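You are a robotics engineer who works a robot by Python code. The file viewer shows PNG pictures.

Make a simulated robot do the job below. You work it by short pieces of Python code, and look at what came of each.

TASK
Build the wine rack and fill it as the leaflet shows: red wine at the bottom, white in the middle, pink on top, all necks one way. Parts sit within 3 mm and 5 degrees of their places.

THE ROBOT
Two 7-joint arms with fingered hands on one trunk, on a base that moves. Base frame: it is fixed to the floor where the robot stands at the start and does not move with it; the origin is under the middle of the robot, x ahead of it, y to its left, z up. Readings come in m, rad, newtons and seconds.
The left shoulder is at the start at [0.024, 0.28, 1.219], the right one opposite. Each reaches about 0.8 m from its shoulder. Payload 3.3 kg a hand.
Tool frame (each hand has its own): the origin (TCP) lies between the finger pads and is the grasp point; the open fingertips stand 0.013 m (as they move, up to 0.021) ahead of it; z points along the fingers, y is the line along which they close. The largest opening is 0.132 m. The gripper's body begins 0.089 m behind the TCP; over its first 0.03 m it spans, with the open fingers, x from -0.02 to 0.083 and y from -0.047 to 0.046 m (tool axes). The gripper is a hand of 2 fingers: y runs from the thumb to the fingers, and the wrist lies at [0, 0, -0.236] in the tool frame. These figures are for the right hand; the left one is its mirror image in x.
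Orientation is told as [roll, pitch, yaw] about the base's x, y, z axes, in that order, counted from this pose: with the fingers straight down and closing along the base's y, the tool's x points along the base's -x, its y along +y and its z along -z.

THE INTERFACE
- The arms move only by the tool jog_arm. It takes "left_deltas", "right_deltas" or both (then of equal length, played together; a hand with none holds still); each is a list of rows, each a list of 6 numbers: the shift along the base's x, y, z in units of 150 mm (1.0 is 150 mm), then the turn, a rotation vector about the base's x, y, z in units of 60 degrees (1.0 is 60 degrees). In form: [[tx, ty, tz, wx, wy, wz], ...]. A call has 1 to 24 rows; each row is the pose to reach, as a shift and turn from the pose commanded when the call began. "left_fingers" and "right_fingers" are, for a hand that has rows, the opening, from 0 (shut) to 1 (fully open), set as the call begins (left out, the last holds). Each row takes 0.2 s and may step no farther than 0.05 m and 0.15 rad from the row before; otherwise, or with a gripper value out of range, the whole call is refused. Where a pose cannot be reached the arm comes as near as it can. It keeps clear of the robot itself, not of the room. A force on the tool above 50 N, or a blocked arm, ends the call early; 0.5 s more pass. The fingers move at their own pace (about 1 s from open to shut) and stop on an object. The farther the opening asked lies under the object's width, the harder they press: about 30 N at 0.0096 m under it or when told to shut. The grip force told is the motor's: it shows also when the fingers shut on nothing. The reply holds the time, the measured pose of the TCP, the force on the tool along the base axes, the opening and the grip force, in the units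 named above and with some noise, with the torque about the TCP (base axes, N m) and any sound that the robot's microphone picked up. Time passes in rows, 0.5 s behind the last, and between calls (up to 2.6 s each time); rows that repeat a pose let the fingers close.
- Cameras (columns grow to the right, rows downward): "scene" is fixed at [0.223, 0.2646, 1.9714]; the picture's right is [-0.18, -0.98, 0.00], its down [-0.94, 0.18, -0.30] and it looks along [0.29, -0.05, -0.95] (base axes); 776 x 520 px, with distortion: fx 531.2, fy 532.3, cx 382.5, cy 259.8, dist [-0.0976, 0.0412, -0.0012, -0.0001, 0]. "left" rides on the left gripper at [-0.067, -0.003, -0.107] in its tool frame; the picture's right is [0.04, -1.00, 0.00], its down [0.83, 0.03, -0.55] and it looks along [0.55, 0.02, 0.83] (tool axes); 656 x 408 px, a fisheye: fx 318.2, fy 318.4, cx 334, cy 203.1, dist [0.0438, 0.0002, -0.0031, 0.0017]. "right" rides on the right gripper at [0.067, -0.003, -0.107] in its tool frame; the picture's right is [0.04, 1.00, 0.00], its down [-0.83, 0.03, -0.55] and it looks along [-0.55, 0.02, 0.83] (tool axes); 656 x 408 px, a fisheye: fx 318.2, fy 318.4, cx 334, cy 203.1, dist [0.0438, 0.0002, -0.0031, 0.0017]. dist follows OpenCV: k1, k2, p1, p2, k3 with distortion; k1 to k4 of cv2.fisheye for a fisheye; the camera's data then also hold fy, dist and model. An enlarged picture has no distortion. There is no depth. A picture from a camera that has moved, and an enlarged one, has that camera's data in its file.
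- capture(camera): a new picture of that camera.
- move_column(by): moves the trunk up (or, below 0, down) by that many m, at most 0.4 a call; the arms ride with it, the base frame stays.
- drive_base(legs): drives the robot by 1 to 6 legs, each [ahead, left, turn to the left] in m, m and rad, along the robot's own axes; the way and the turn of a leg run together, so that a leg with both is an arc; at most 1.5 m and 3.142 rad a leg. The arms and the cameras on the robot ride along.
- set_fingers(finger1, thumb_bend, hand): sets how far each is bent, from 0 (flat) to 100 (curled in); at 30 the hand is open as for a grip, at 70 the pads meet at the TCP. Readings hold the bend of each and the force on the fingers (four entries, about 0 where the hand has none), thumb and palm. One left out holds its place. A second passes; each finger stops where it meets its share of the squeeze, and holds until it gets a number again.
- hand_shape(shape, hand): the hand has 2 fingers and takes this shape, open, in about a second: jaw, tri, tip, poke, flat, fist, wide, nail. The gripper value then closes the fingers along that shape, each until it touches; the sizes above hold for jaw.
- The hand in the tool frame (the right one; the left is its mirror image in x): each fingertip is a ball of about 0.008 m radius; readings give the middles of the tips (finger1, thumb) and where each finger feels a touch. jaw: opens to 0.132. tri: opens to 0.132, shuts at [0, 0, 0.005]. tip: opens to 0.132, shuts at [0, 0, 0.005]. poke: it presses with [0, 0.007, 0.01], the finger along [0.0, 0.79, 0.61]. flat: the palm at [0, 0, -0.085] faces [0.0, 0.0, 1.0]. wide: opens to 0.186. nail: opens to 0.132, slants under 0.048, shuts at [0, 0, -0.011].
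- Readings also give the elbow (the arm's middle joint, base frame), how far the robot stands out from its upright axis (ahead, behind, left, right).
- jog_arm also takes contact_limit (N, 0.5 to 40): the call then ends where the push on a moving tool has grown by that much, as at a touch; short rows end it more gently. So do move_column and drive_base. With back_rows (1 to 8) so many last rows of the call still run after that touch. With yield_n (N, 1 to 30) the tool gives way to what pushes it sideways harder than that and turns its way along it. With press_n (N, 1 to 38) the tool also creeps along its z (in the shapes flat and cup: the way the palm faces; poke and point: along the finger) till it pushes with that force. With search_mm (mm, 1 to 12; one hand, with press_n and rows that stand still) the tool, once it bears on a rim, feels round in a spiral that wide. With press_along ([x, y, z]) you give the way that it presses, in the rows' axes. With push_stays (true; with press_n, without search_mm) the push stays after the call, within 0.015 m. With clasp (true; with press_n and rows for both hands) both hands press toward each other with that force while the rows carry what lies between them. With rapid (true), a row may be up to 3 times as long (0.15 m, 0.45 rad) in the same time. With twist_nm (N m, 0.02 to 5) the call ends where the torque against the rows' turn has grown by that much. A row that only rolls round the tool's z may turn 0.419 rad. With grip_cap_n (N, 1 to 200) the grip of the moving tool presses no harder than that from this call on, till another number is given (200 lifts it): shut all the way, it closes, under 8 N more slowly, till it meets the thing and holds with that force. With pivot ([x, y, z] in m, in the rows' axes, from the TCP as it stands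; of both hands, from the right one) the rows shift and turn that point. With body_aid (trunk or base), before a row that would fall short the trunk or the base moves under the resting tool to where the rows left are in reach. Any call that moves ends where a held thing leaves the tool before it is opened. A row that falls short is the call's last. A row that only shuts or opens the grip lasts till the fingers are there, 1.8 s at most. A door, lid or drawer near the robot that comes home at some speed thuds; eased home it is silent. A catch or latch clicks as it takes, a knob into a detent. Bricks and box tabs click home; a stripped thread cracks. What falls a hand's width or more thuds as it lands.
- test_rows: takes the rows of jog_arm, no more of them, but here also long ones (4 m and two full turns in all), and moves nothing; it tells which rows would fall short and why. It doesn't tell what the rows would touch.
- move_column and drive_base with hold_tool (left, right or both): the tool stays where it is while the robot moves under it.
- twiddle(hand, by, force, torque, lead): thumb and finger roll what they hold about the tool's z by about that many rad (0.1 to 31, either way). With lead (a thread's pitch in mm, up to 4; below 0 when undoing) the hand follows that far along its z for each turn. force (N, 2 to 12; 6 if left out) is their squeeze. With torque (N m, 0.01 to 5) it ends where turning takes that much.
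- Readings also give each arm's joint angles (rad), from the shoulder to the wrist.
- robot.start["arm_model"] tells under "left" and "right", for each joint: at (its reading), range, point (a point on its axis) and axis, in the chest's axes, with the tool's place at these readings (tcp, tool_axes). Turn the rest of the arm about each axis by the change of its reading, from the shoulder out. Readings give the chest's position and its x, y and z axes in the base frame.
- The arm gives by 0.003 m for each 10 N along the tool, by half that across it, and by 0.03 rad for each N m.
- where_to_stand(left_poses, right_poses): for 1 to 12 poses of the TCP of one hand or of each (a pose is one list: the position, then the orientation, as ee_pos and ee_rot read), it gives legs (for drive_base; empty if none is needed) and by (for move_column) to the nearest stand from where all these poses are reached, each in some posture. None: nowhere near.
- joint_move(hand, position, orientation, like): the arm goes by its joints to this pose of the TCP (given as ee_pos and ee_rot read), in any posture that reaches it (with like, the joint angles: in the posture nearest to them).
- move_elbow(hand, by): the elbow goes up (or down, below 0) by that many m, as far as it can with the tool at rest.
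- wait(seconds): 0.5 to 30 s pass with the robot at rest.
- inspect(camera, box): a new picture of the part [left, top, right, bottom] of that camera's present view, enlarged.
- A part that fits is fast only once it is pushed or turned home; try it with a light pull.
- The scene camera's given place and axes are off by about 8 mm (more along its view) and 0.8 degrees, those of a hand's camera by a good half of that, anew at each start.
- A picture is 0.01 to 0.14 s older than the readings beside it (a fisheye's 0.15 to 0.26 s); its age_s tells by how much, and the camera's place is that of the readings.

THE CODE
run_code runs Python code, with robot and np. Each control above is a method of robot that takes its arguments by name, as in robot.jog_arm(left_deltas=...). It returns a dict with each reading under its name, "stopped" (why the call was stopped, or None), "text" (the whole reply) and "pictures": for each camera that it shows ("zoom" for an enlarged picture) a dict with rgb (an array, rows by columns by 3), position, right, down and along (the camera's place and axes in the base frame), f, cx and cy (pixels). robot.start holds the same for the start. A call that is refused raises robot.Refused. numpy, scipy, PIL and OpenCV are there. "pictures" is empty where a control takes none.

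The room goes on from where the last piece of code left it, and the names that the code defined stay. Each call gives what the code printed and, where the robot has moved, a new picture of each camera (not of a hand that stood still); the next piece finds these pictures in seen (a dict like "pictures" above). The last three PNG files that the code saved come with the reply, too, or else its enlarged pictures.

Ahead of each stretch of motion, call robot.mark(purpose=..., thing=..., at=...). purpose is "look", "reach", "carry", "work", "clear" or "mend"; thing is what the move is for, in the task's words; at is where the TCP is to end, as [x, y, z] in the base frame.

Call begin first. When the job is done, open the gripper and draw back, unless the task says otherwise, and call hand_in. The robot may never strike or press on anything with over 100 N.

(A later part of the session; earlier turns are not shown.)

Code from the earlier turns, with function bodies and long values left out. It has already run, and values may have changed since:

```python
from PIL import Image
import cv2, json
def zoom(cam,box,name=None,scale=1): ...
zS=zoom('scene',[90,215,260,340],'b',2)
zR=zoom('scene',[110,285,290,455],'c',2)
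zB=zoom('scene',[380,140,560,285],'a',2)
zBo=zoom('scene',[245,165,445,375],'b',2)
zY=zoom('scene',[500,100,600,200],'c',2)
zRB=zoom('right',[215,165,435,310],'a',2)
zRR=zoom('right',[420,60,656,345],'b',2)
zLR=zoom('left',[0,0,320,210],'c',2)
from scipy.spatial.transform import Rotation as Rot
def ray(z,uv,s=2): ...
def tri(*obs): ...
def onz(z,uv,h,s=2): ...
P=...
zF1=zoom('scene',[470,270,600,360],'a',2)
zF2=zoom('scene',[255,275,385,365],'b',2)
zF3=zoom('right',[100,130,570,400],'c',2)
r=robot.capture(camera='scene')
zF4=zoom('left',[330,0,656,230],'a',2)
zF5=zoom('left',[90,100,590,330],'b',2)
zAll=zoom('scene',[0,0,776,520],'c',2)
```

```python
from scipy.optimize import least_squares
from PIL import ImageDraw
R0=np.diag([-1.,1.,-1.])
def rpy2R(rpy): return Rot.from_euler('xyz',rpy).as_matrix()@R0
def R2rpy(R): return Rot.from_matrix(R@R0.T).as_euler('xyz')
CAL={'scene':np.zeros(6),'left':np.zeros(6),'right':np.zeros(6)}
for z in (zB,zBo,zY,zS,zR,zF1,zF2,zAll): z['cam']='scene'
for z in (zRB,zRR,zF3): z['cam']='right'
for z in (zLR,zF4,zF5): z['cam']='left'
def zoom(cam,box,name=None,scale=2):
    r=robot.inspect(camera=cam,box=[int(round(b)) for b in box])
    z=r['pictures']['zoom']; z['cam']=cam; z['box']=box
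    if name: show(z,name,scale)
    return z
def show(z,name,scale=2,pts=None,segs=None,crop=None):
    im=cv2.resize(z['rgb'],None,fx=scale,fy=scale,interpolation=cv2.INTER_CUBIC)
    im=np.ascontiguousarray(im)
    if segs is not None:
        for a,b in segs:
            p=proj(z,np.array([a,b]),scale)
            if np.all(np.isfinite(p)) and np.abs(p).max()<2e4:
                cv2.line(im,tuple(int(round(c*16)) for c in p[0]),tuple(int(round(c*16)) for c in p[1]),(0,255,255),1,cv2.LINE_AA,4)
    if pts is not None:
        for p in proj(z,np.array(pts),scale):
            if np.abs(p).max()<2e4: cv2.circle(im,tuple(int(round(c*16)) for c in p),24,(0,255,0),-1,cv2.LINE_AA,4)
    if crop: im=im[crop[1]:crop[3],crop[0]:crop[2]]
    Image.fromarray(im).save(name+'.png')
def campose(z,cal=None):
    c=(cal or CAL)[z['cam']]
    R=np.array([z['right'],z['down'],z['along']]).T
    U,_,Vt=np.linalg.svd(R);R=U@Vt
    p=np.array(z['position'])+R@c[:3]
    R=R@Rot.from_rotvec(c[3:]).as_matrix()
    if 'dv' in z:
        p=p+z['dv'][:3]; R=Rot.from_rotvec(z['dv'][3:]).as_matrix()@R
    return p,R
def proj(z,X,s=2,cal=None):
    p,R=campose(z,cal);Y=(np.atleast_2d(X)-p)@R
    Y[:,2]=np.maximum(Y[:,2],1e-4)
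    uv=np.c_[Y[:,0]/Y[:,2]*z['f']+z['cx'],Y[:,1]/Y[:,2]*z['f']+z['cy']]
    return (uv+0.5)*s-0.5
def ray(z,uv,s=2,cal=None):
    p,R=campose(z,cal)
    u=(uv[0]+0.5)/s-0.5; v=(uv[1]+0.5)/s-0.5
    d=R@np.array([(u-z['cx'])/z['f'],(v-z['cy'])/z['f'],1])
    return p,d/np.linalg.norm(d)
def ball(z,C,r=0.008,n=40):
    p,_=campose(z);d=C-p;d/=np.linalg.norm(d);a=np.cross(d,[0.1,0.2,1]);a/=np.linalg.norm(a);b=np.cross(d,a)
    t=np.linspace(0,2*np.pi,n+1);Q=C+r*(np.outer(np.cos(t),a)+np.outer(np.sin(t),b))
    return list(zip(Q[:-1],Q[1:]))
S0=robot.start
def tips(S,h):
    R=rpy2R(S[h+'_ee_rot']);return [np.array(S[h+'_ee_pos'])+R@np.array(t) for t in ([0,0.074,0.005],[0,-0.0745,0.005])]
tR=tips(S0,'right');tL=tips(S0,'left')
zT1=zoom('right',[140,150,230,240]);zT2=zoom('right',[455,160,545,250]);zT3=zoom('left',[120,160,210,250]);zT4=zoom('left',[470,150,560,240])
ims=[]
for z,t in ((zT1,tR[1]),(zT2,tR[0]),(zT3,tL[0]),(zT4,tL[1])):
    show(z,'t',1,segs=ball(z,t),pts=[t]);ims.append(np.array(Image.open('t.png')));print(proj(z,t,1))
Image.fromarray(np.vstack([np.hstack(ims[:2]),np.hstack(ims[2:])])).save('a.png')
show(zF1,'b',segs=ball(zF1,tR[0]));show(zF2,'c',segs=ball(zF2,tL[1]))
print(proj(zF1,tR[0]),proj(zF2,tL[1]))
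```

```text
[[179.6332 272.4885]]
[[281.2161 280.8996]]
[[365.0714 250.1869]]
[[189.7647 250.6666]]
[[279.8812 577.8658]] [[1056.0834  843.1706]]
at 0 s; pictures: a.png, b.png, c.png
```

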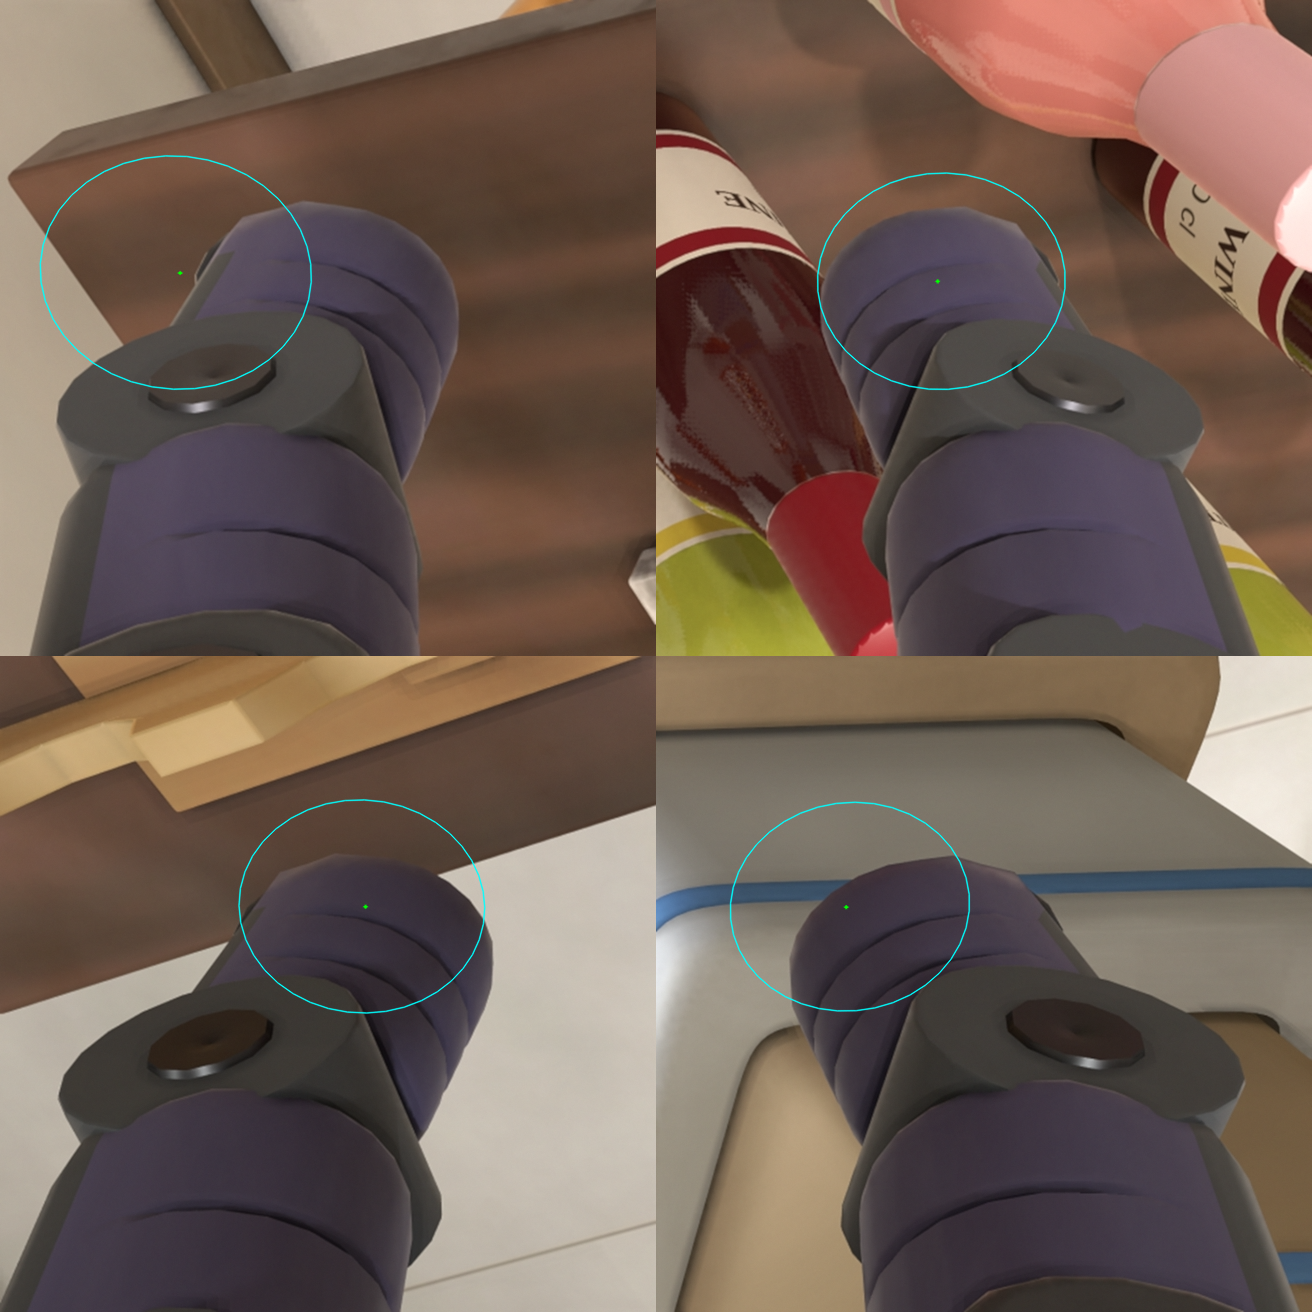

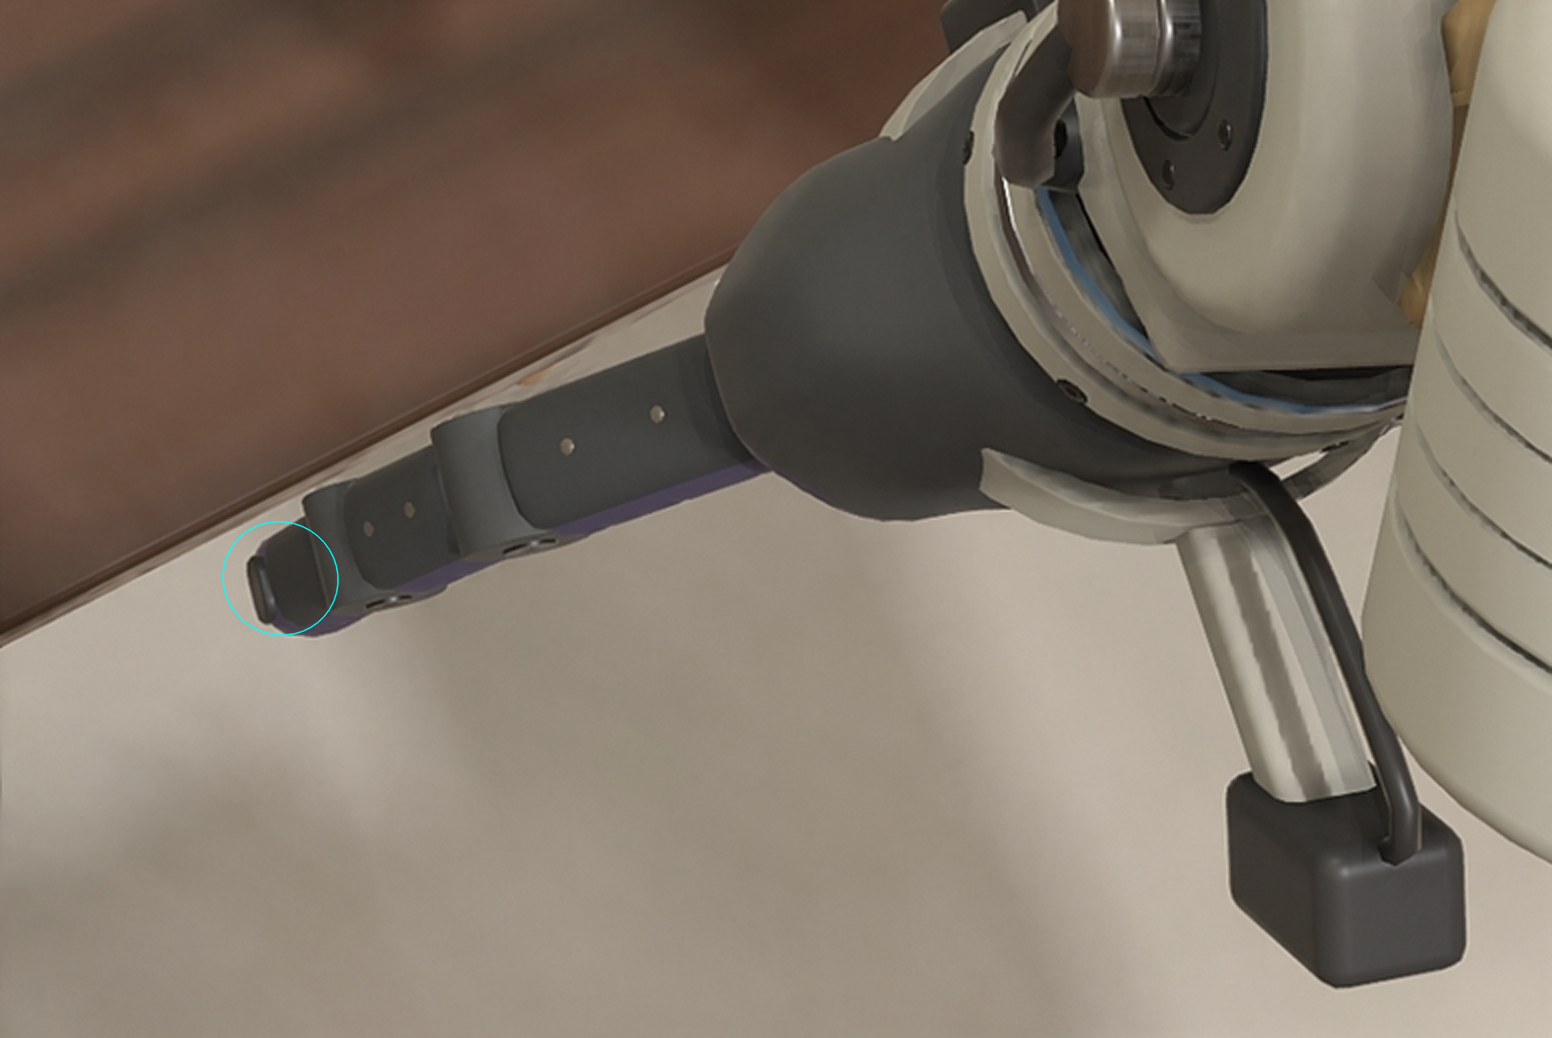

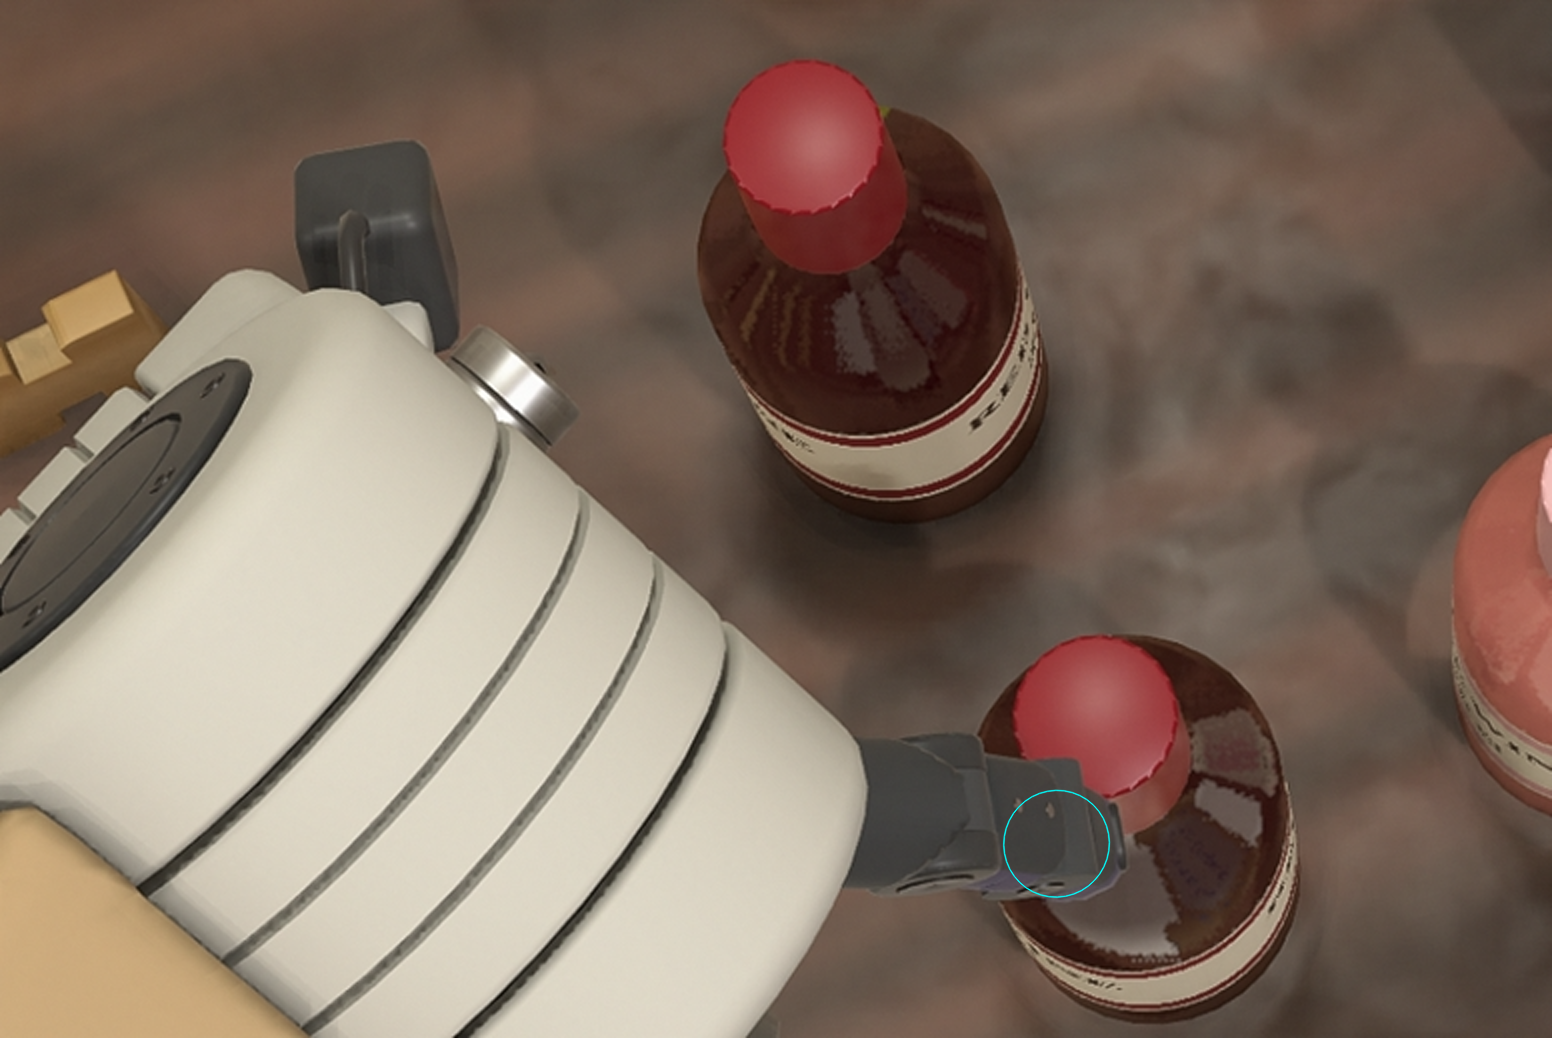

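```python
def o2(z,uv,sig=1.5): return (z,uv,2,sig)
OBS={k:[o2(*o) for o in v] for k,v in P.items()}
OBS['redN'].append(o2(zF4,(381,1030),2));OBS['pinkN'].append(o2(zF4,(788,921),3));OBS['redM'].append(o2(zF4,(345,396),5))
OBS['redN'].append(o2(zF2,(1096,716),2));OBS['redM'].append(o2(zF2,(804,137),2))
OBS['r6_rf']=[o2(zLR,(1222,1087),2.5),o2(zF5,(553,404),2.5)]
OBS['leaf_bl']=[o2(zAll,(724,378),1),o2(zF3,(877,647),1.5)]
OBS['leaf_br']=[o2(zAll,(1009,246),1),o2(zF3,(485,712),1.5)]
OBS['floorX']=[o2(zF5,(668,633),1.5)]
KNOWN=[(zT1,(326,318),1,8,tR[1]),(zT2,(285,315),1,8,tR[0]),(zT3,(370,305),1,8,tL[0]),(zT4,(256,305),1,8,tL[1]),(zF1,(309,579),2,6,tR[0]),(zF2,(1069,847),2,6,tL[1])]
LEVEL=[['pl_fl','pl_fr','pl_nr','pl_nl'],['lf_fl','lf_fr','lf_nl','lf_nr','rf_fl','rf_fr','rf_nl','rf_nr'],['pinkN','redN','redM','whL','pinkL'],['r1_rf','r1_lf','r1_ln','r6_ln'],['hR_nl','hR_nr','hL_nl','hL_nr'],['sR1_bl','sR1_br'],['leaf_bl','leaf_br']]
del OBS['floorX'],OBS['r6_rf']
def BA(verbose=True):
    global CAL,PTS
    names=list(OBS);X0=[tri(*[(o[0],o[1],o[2]) for o in OBS[k]])[0] for k in names]
    x0=np.r_[CAL['scene'],CAL['left'],CAL['right'],np.ravel(X0)]
    def f(x,det=False):
        cal={'scene':x[:6],'left':x[6:12],'right':x[12:18]};X=dict(zip(names,x[18:].reshape(-1,3)));r=[];D={}
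        r+=list(x[:6]/np.array([.006,.006,.012,.01,.01,.01]));r+=list(x[6:12]/np.array([.004,.004,.006,.007,.007,.007]));r+=list(x[12:18]/np.array([.004,.004,.006,.007,.007,.007]))
        for k in names:
            for z,uv,s,sig in OBS[k]:
                e=(proj(z,X[k],s,cal)[0]-uv);r+=list(e/sig);D.setdefault(k,[]).append(e.round(1))
        for z,uv,s,sig,Q in KNOWN:
            e=(proj(z,Q,s,cal)[0]-uv);r+=list(e/sig);D.setdefault('known',[]).append(e.round(1))
        for g in LEVEL:
            zz=np.array([X[k][2] for k in g]);r+=list((zz-zz.mean())/0.0003)
        return (cal,X,D) if det else np.array(r)
    s=least_squares(f,x0,loss='soft_l1',x_scale=0.01)
    CAL,PTS,D=f(s.x,True)
    sd=np.sqrt(np.diag(np.linalg.inv(s.jac.T@s.jac)))
    print(CAL,'\nsd',sd[:18])
    if verbose:
        for i,k in enumerate(names): print(k,PTS[k],sd[18+3*i:21+3*i],[list(map(float,e)) for e in D[k]])
        print(D['known'])
BA()
```

```text
{'scene': array([-0.0052,  0.0049,  0.0114,  0.0037,  0.0036, -0.0031]), 'left': array([-0.0016, -0.003 ,  0.0041,  0.0098, -0.0072, -0.003 ]), 'right': array([-0.0035, -0.0024, -0.0092,  0.0003, -0.0104,  0.0051])} 
sd [0.0025 0.003  0.0024 0.0032 0.0024 0.0023 0.0007 0.0006 0.0006 0.0036 0.0033 0.0029 0.0006 0.0006 0.0007 0.0026 0.0021 0.0019]
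pl_fl [0.6826 0.161  0.818 ] [0.0017 0.0009 0.0016] [[0.7, -0.5], [0.8, -0.3]]
pl_fr [ 0.7927 -0.1491  0.8179] [0.0025 0.0014 0.0016] [[1.3, 0.2], [1.2, 0.5]]
pl_nr [ 0.6329 -0.2056  0.818 ] [0.0019 0.0014 0.0016] [[-0.8, 0.0], [-0.7, -0.0]]
pl_nl [0.5229 0.1048 0.818 ] [0.0012 0.0008 0.0016] [[-0.9, -0.3], [-0.6, -0.6]]
lf_fl [0.6732 0.1308 0.8458] [0.0016 0.0009 0.0014] [[0.5, -0.9], [0.7, -0.8]]
lf_fr [0.676  0.1226 0.8458] [0.0016 0.0009 0.0014] [[0.1, -0.1], [0.1, -0.1]]
lf_nl [0.5504 0.0881 0.8457] [0.0012 0.0009 0.0014] [[2.1, -0.9], [2.0, -0.3]]
lf_nr [0.5529 0.0798 0.8458] [0.0012 0.0007 0.0014] [[-0.3, 0.2], [-0.3, 0.1]]
rf_fl [ 0.7632 -0.1241  0.8458] [0.0022 0.0012 0.0014] [[-0.1, -0.3], [-0.1, -0.5]]
rf_fr [ 0.7661 -0.1329  0.8458] [0.0022 0.0013 0.0014] [[-0.4, -0.3], [-0.4, -0.6]]
rf_nl [ 0.64   -0.1666  0.8458] [0.0018 0.0012 0.0014] [[-0.4, -0.1], [-0.3, -0.1]]
rf_nr [ 0.643  -0.1755  0.8457] [0.0019 0.0012 0.0014] [[-0.3, 1.1], [-0.4, 1.3]]
pinkN [0.4076 0.2111 0.9946] [0.0006 0.0006 0.0008] [[0.7, 0.6], [0.3, 0.6], [-0.5, -0.9]]
redN [0.3861 0.3007 0.9946] [0.0005 0.0006 0.0008] [[0.3, 2.1], [-0.4, 0.4], [0.7, -0.0], [-1.0, -0.1]]
redM [0.4886 0.3322 0.9947] [0.0007 0.0007 0.0009] [[0.1, 0.3], [-0.7, -0.1], [-0.5, 3.5], [-0.6, -0.7]]
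whL [0.6036 0.3273 0.9945] [0.0011 0.001  0.0009] [[0.0, 0.4], [-0.0, 0.7]]
pinkL [0.6968 0.4053 0.9945] [0.0014 0.0013 0.0009] [[0.2, 0.2], [0.2, 0.7]]
r1_rf [0.5244 0.4709 0.8551] [0.0011 0.0011 0.0022] [[0.6, 0.3], [-0.5, -0.1]]
r1_lf [0.4375 0.7691 0.855 ] [0.0014 0.0019 0.0022] [[0.3, -0.2], [-0.4, 0.5]]
r1_ln [0.4299 0.7666 0.8551] [0.0014 0.0019 0.0022] [[-0.9, 0.1], [1.3, -0.9]]
r6_ln [0.2565 0.7156 0.855 ] [0.0014 0.0016 0.0022] [[0.2, -0.1], [-0.5, 0.6]]
sR1_ln [0.574  0.6317 0.892 ] [0.0012 0.0016 0.0021] [[0.1, -0.4], [-0.1, 0.3]]
sR1_bl [0.5745 0.6317 0.8037] [0.0015 0.0019 0.0033] [[0.4, -0.5], [-0.7, 0.7]]
sR1_br [0.6109 0.5069 0.8037] [0.0016 0.0014 0.0033] [[-0.3, -0.8], [0.2, 0.4]]
hR_nl [0.5597 0.6121 0.7996] [0.0014 0.0017 0.003 ] [[0.3, 0.8], [-0.3, -0.5]]
hR_nr [0.5874 0.516  0.7996] [0.0015 0.0014 0.003 ] [[-0.2, 0.4], [0.4, -0.4]]
hL_nl [0.5145 0.767  0.7997] [0.0015 0.0022 0.003 ] [[-0.7, 0.2], [1.4, -1.0]]
hL_nr [0.5426 0.6706 0.7995] [0.0014 0.0019 0.003 ] [[0.8, 0.6], [-1.2, -0.1]]
leaf_bl [0.7687 0.2168 0.8046] [0.0031 0.002  0.0034] [[-0.8, 0.7], [-2.8, 0.8]]
leaf_br [ 0.8897 -0.1868  0.8046] [0.0037 0.0022 0.0034] [[0.2, 0.1], [0.4, 0.5]]
[array([-0.3,  0.3]), array([ 0.4, -5.9]), array([ 1. , -1.3]), array([2., 1.]), array([ 0.9, -0.6]), array([-9.1, -1.7])]
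at 0 s; pictures: none, as the robot has not moved
```

```python
ZT=0.802
print('front edge',[onz(zAll,p,ZT) for p in [(560,830),(760,725),(960,622)]])
print('front edge R',[onz(zF3,p,ZT) for p in [(214,400),(800,262),(1300,128)]])
print('back edge',[onz(zAll,p,ZT) for p in [(166,461),(640,255)]])
print('right edge',[onz(zAll,p,ZT) for p in [(1010,175),(1210,475)]])
print('seam',[onz(zAll,p,ZT) for p in [(166,461),(322,900)]])
print('baseboard R',[onz(zAll,p,0) for p in [(1345,695),(1490,905)]],[onz(zF3,p,0) for p in [(95,0),(310,365)]])
print('legs',[onz(zF3,p,0) for p in [(497,233),(1106,64),(1149,52)]],[onz(zF5,p,0) for p in [(405,798),(532,964),(540,973),(1208,598)]])
print('base',[onz(zAll,p,0.25) for p in [(779,850),(800,815),(1040,768),(1070,800)]])
print('leaflet top',[tri((zAll,(650,155)),(zAll,(650,155)))[0] if 0 else None])
BOT={'pinkL':(zBo,(409,141)),'pinkR':(zBo,(803,84)),'whL':(zBo,(634,321)),'whR':(zBo,(959,282)),'redR':(zBo,(1064,477)),'redM':(zBo,(665,601)),'redN':(zBo,(790,848)),'pinkN':(zBo,(1016,750)),'whFar':(zY,(951,250))}
BP={k:onz(z,uv,0.9946) for k,(z,uv) in BOT.items()}
for k in BP: print(k,BP[k])
zA=zoom('scene',[462,88,512,134],'a',2)
```

```text
front edge [array([0.2663, 0.4854, 0.802 ]), array([0.3382, 0.2486, 0.802 ]), array([ 0.4124, -0.003 ,  0.802 ])]
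front edge R [array([ 0.5118, -0.3556,  0.802 ]), array([0.3913, 0.0824, 0.802 ]), array([0.3011, 0.3732, 0.802 ])]
back edge [array([0.7838, 0.9074, 0.802 ]), array([0.9654, 0.294 , 0.802 ])]
right edge [array([ 0.9982, -0.2169,  0.802 ]), array([ 0.5349, -0.3488,  0.802 ])]
seam [array([0.7838, 0.9074, 0.802 ]), array([0.2413, 0.7459, 0.802 ])]
baseboard R [array([ 0.2684, -0.8939,  0.    ]), array([-0.1429, -1.0207,  0.    ])] [array([ 0.2371, -0.9093,  0.    ]), array([ 0.8539, -0.7333,  0.    ])]
legs [array([ 0.5714, -0.3102,  0.    ]), array([0.2715, 0.7141, 0.    ]), array([0.2531, 0.7765, 0.    ])] [array([-0.8527,  1.0365,  0.    ]), array([-1.6574,  0.8042,  0.    ]), array([-1.7131,  0.7844,  0.    ]), array([-0.3098, -0.7835,  0.    ])]
base [array([0.1921, 0.2442, 0.25  ]), array([0.2392, 0.2004, 0.25  ]), array([ 0.2402, -0.2049,  0.25  ]), array([ 0.1818, -0.24  ,  0.25  ])]
leaflet top [None]
pinkL [0.6969 0.4053 0.9946]
pinkR [0.6932 0.2449 0.9946]
whL [0.6038 0.3273 0.9946]
whR [0.5969 0.1982 0.9946]
redR [0.5099 0.1729 0.9946]
redM [0.4888 0.3322 0.9946]
redN [0.3869 0.3006 0.9946]
pinkN [0.4079 0.2113 0.9946]
whFar [ 0.746  -0.2275  0.9946]
at 0 s; pictures: a.png
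```

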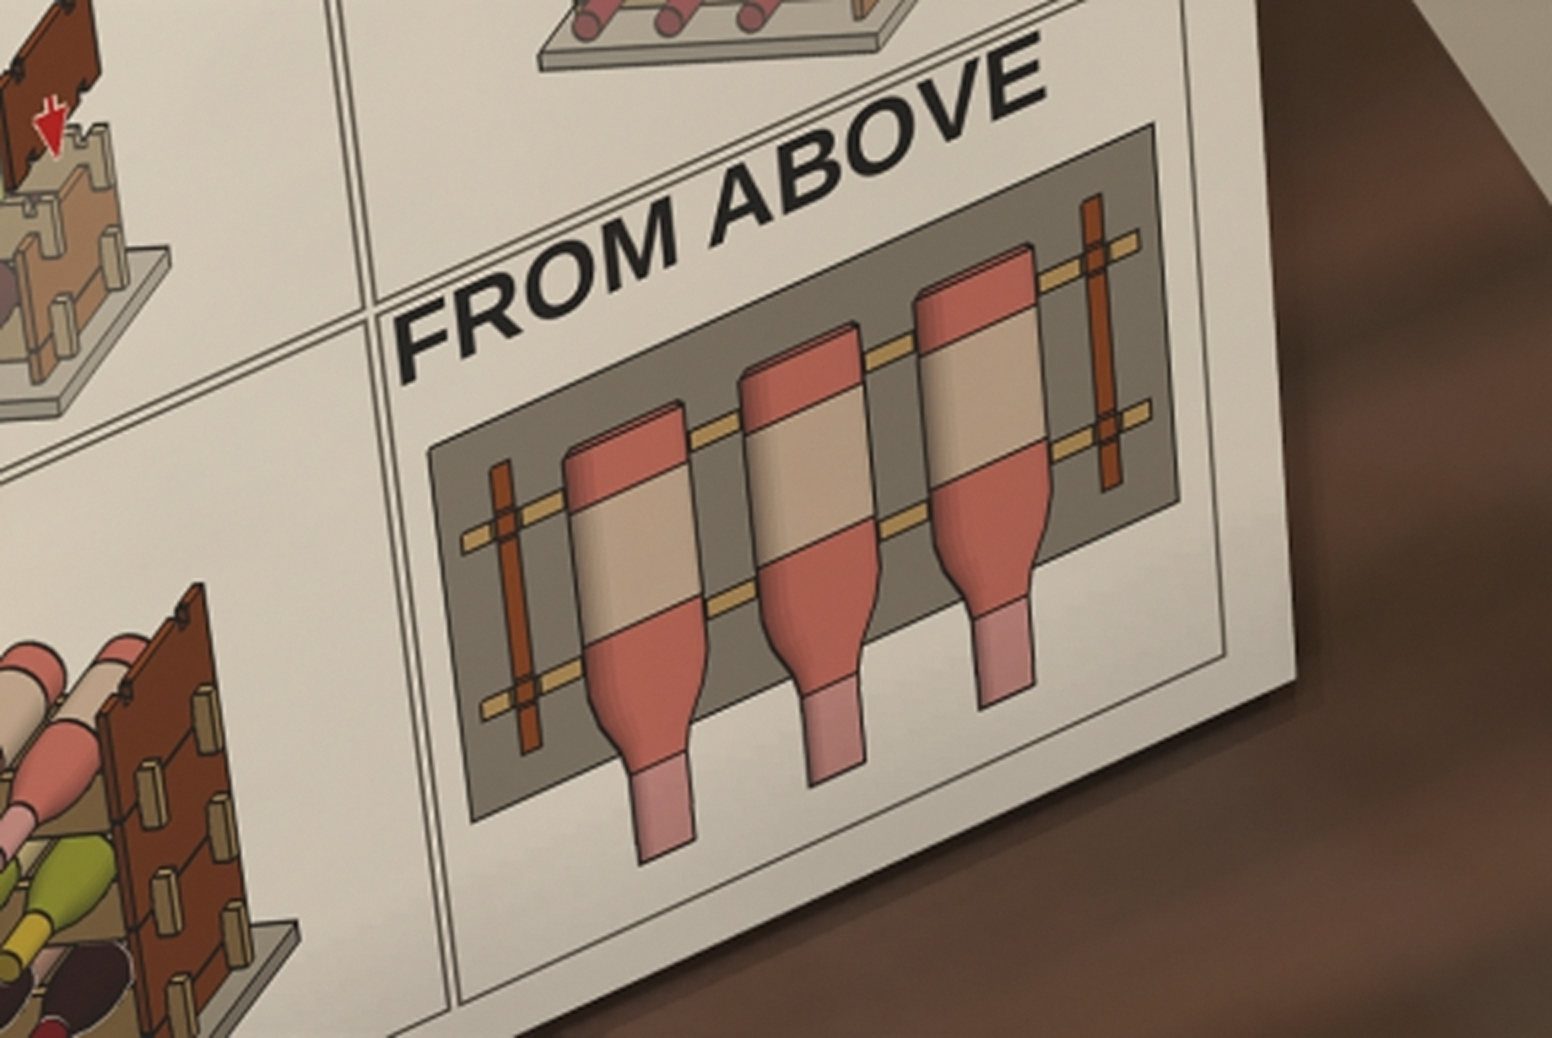

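```python
H=cv2.getPerspectiveTransform(np.float32([(429,450),(1154,123),(1179,500),(472,823)]),np.float32([(-165,85),(165,85),(165,-85),(-165,-85)]))
def hm(*p): return cv2.perspectiveTransform(np.float32([p]),H)[0].round(1).tolist()
print('bottle bottoms',hm((568,450),(680,400),(744,371),(855,322),(919,292),(1030,243)))
print('bottle tops',hm((640,865),(695,839),(810,788),(866,761),(981,710),(1035,684)))
print('neck start',hm((631,775),(686,750)),'label',hm((569,514),(688,462),(584,648),(702,597)),'shoulder',hm((590,701),(707,648)))
print('rail back',hm((461,537),(464,554),(1137,229),(1139,247)),'front',hm((481,704),(484,722),(1149,399),(1151,417)))
print('side',hm((490,467),(509,459),(523,756),(542,747),(1081,202),(1101,193),(1103,493),(1122,484)))
# rectified view of a plane
def rect(z,O,ex,ey,xr,yr,mmpp=0.25):
    xs=np.arange(xr[0],xr[1],mmpp/1000);ys=np.arange(yr[1],yr[0],-mmpp/1000)
    XX,YY=np.meshgrid(xs,ys);Q=O+XX.reshape(-1,1)*ex+YY.reshape(-1,1)*ey
    uv=proj(z,Q,1).astype(np.float32).reshape(len(ys),len(xs),2)
    return cv2.remap(z['rgb'],uv[...,0],uv[...,1],cv2.INTER_CUBIC)
def grid(im,xr,yr,mmpp,step=10):
    im=im.copy();ov=im.copy()
    for x in range(int(np.ceil(xr[0]*1000/step))*step,int(xr[1]*1000)+1,step):
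        c=int(round((x-xr[0]*1000)/mmpp));cv2.line(ov,(c,0),(c,im.shape[0]),(0,255,255),1);cv2.putText(im,str(x),(c+1,10),0,0.33,(255,255,255),1);cv2.putText(ov,str(x),(c+1,10),0,0.33,(255,255,255),1)
    for y in range(int(np.ceil(yr[0]*1000/step))*step,int(yr[1]*1000)+1,step):
        c=int(round((yr[1]*1000-y)/mmpp));cv2.line(ov,(0,c),(im.shape[1],c),(0,255,255),1);cv2.putText(im,str(y),(1,c-1),0,0.33,(255,255,255),1);cv2.putText(ov,str(y),(1,c-1),0,0.33,(255,255,255),1)
    return cv2.addWeighted(im,0.65,ov,0.35,0)
UP=np.array([0,0,1.])
zRa=zoom('right',[570,60,656,200],'a',2)
zSa=zoom('scene',[165,220,255,305])
a=PTS['sR1_bl'];b=PTS['sR1_br'];ex=(b-a)/np.linalg.norm(b-a)
xr=(-0.08,0.08);yr=(-0.01,0.1)
im1=grid(rect(zSa,(a+b)/2,ex,UP,xr,yr,0.2),xr,yr,0.2);im2=grid(rect(zLR,(a+b)/2,ex,UP,xr,yr,0.2),xr,yr,0.2)
Image.fromarray(np.hstack([im1,im2])).save('b.png')
a=PTS['r1_lf'];b=PTS['r1_rf'];ex=(b-a)/np.linalg.norm(b-a);ey=np.cross(UP,ex);print(ex,np.degrees(np.arctan2(ey[1],ey[0])))
xr=(-0.17,0.17);yr=(-0.06,0.01)
O=(a+b)/2-ey*0.009
O6=O+ey*((PTS['r6_ln']-O)@ey);print((PTS['r6_ln']-O)@ey,(PTS['r6_ln']-O)@ex)
Image.fromarray(np.vstack([grid(rect(zz,OO,ex,UP,xr,yr,0.22),xr,yr,0.22) for zz,OO in ((zLR,O),(zR,O),(zRR,O6))])).save('c.png')
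```

```text
bottle bottoms [[-105.19999694824219, 58.29999923706055], [-54.29999923706055, 58.099998474121094], [-25.100000381469727, 58.099998474121094], [25.600000381469727, 57.599998474121094], [55.0, 58.099998474121094], [105.9000015258789, 57.599998474121094]]
bottle tops [[-92.69999694824219, -138.1999969482422], [-66.9000015258789, -137.89999389648438], [-13.0, -138.6999969482422], [13.399999618530273, -138.10000610351562], [67.5, -138.89999389648438], [93.0999984741211, -138.3000030517578]]
neck start [[-92.5, -96.0], [-67.0, -96.0]] label [[-107.69999694824219, 30.700000762939453], [-53.400001525878906, 29.899999618530273], [-107.4000015258789, -30.399999618530273], [-53.099998474121094, -31.600000381469727]] shoulder [[-107.19999694824219, -54.900001525878906], [-53.099998474121094, -55.0]]
rail back [[-155.5, 41.79999923706055], [-155.10000610351562, 34.0], [154.1999969482422, 42.70000076293945], [154.60000610351562, 34.599998474121094]] front [[-155.10000610351562, -34.400001525878906], [-154.6999969482422, -42.900001525878906], [154.39999389648438, -33.900001525878906], [154.8000030517578, -42.29999923706055]]
side [[-139.60000610351562, 66.0999984741211], [-131.10000610351562, 65.9000015258789], [-139.3000030517578, -65.5999984741211], [-130.5, -65.5], [130.0, 65.30000305175781], [139.1999969482422, 65.30000305175781], [130.5, -66.4000015258789], [139.5, -66.19999694824219]]
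[ 0.2798 -0.96    0.0001] 16.250030438267235
-0.17967558766574868 -0.15465308098850986
at 0 s; pictures: a.png, b.png, c.png
```

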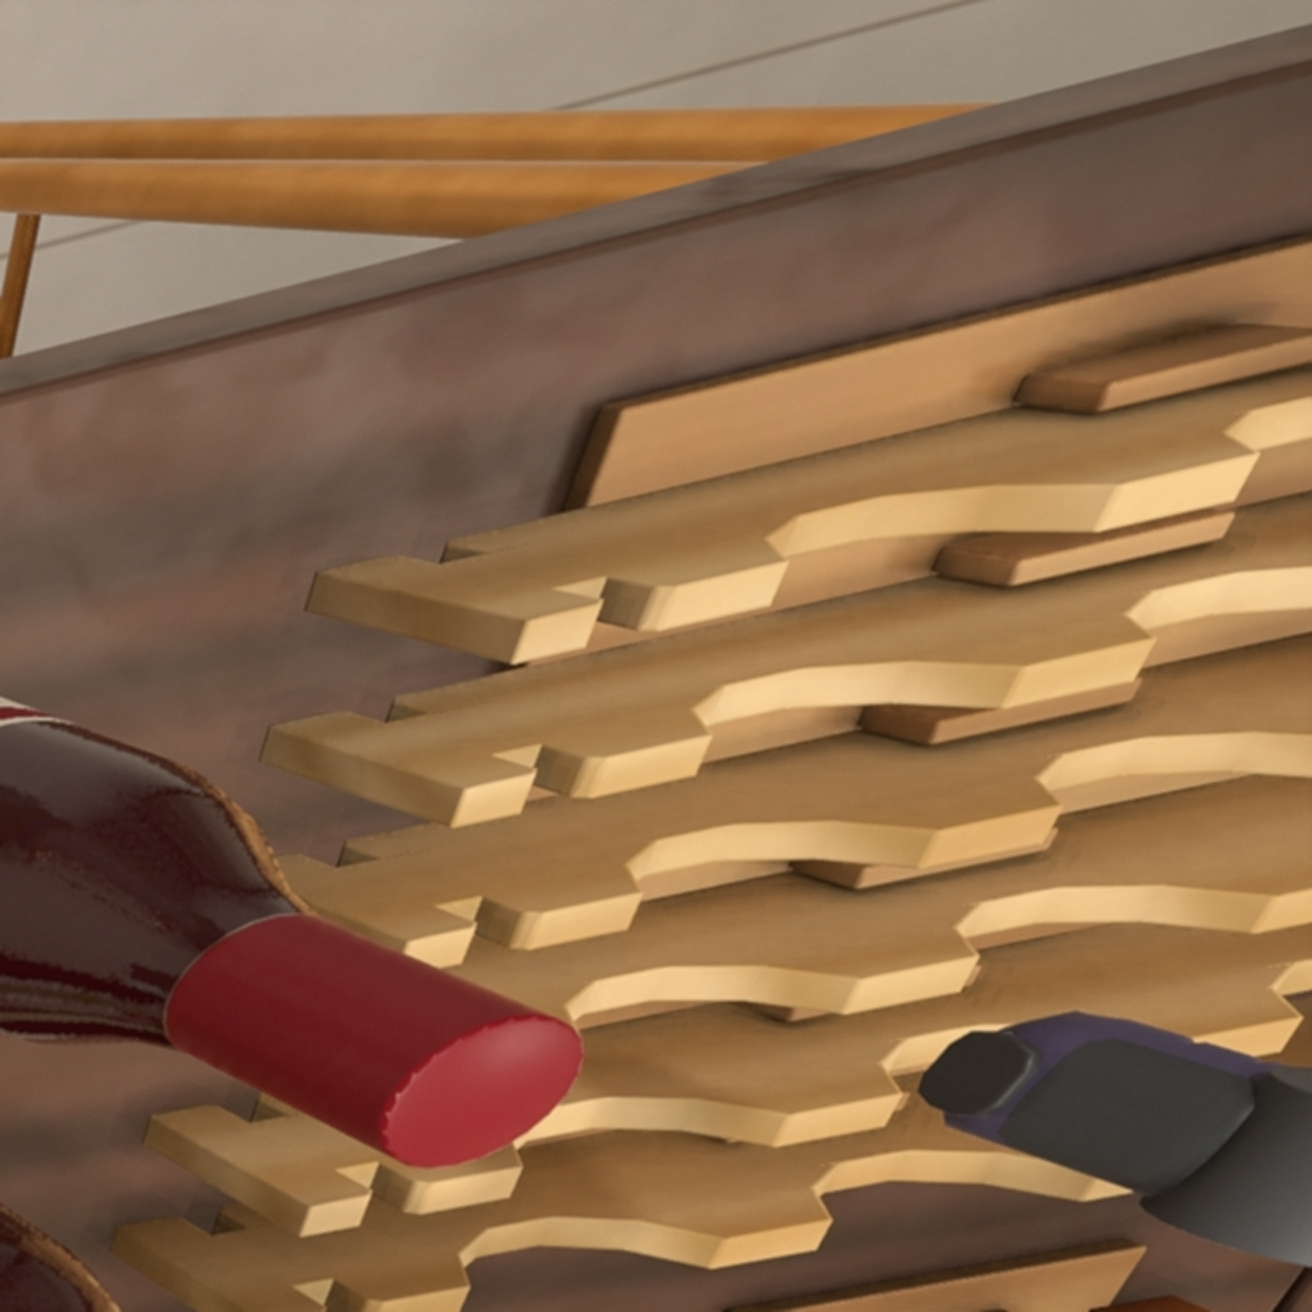

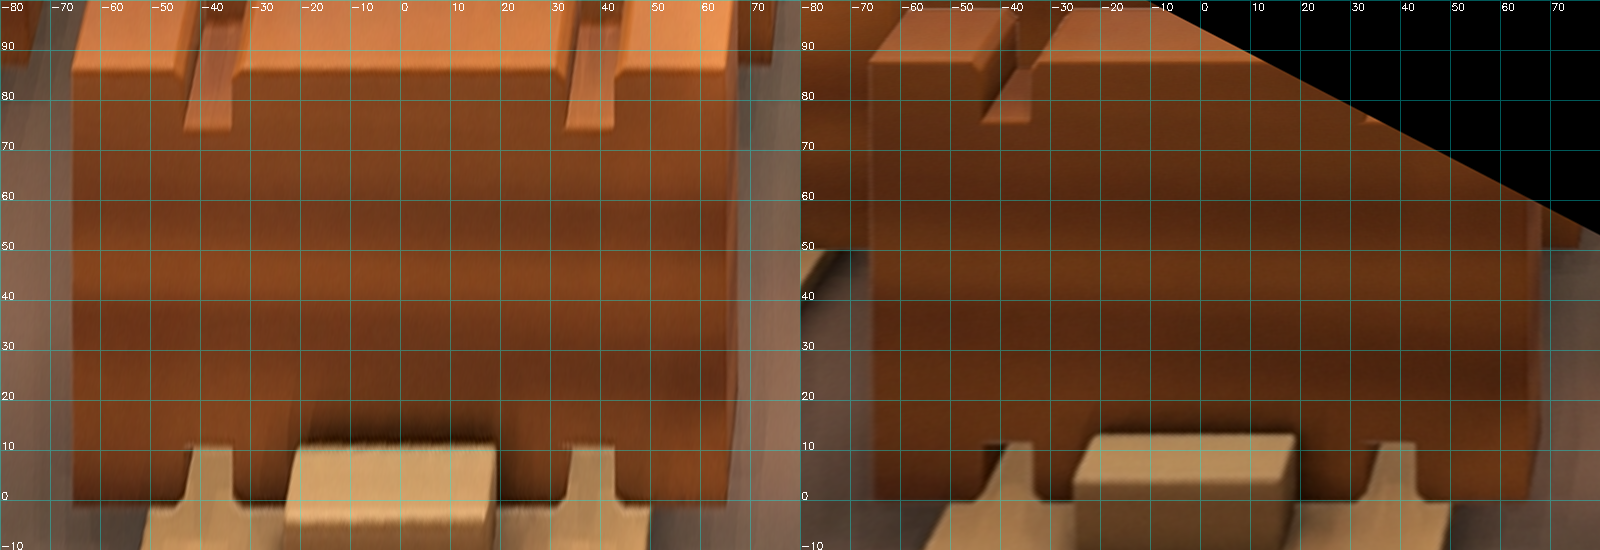

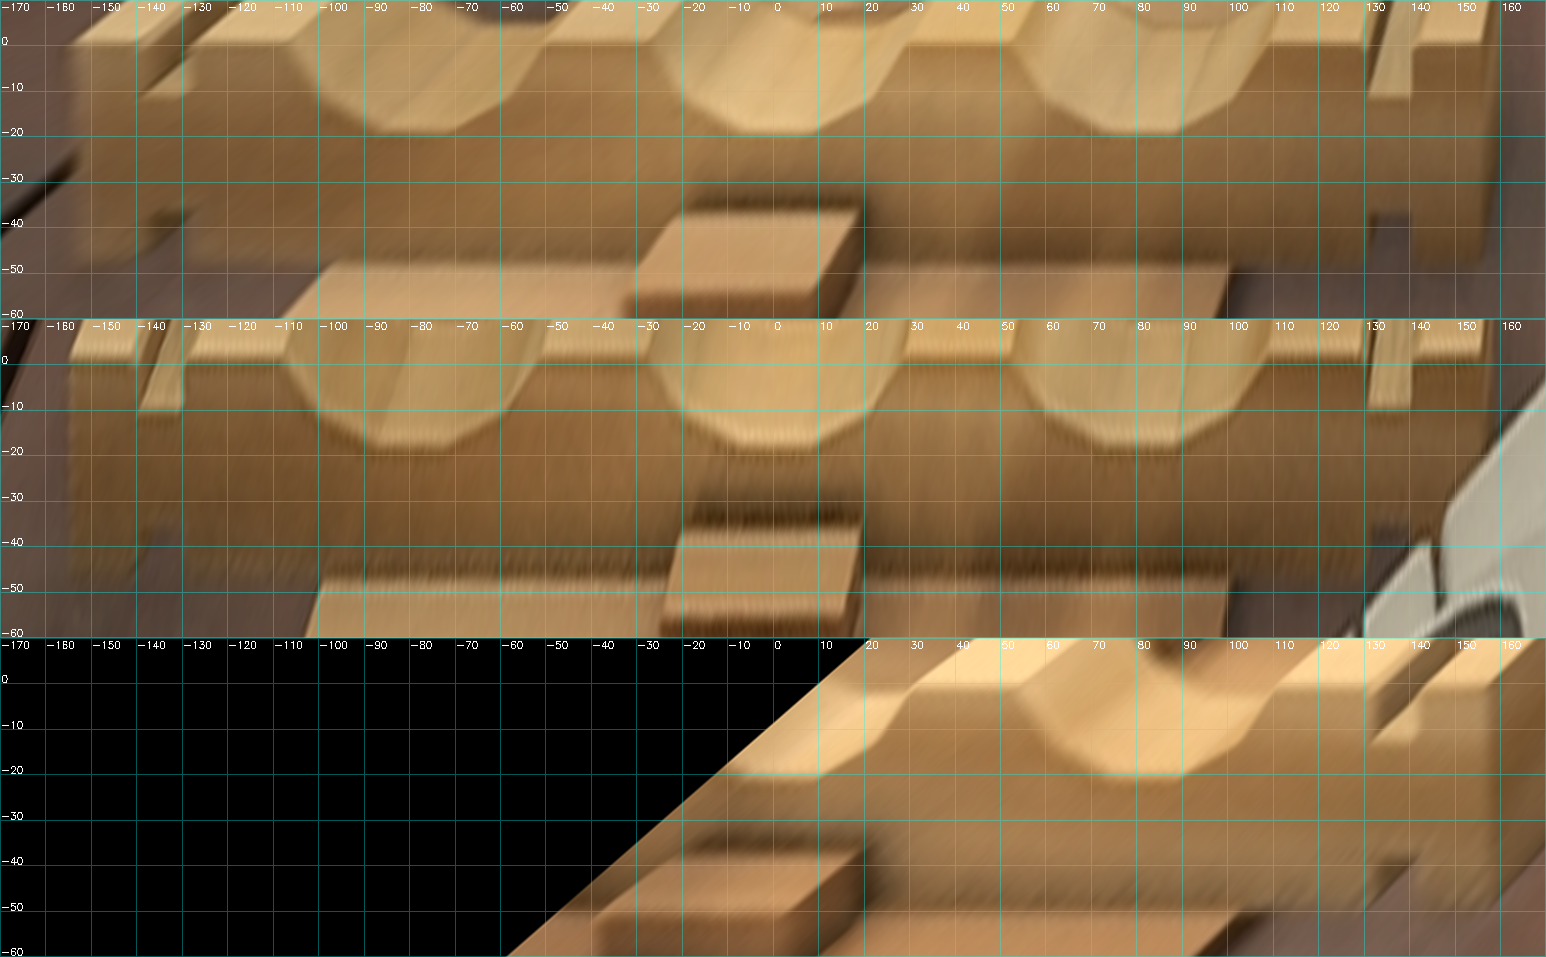

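```python
zC1=zoom('left',[350,70,656,408],'a',2)
zC2=zoom('scene',[380,370,640,520],'b',2)
zC3=zoom('left',[0,0,656,408],'c',2)
```

```text
at 0 s; pictures: a.png, b.png, c.png
```

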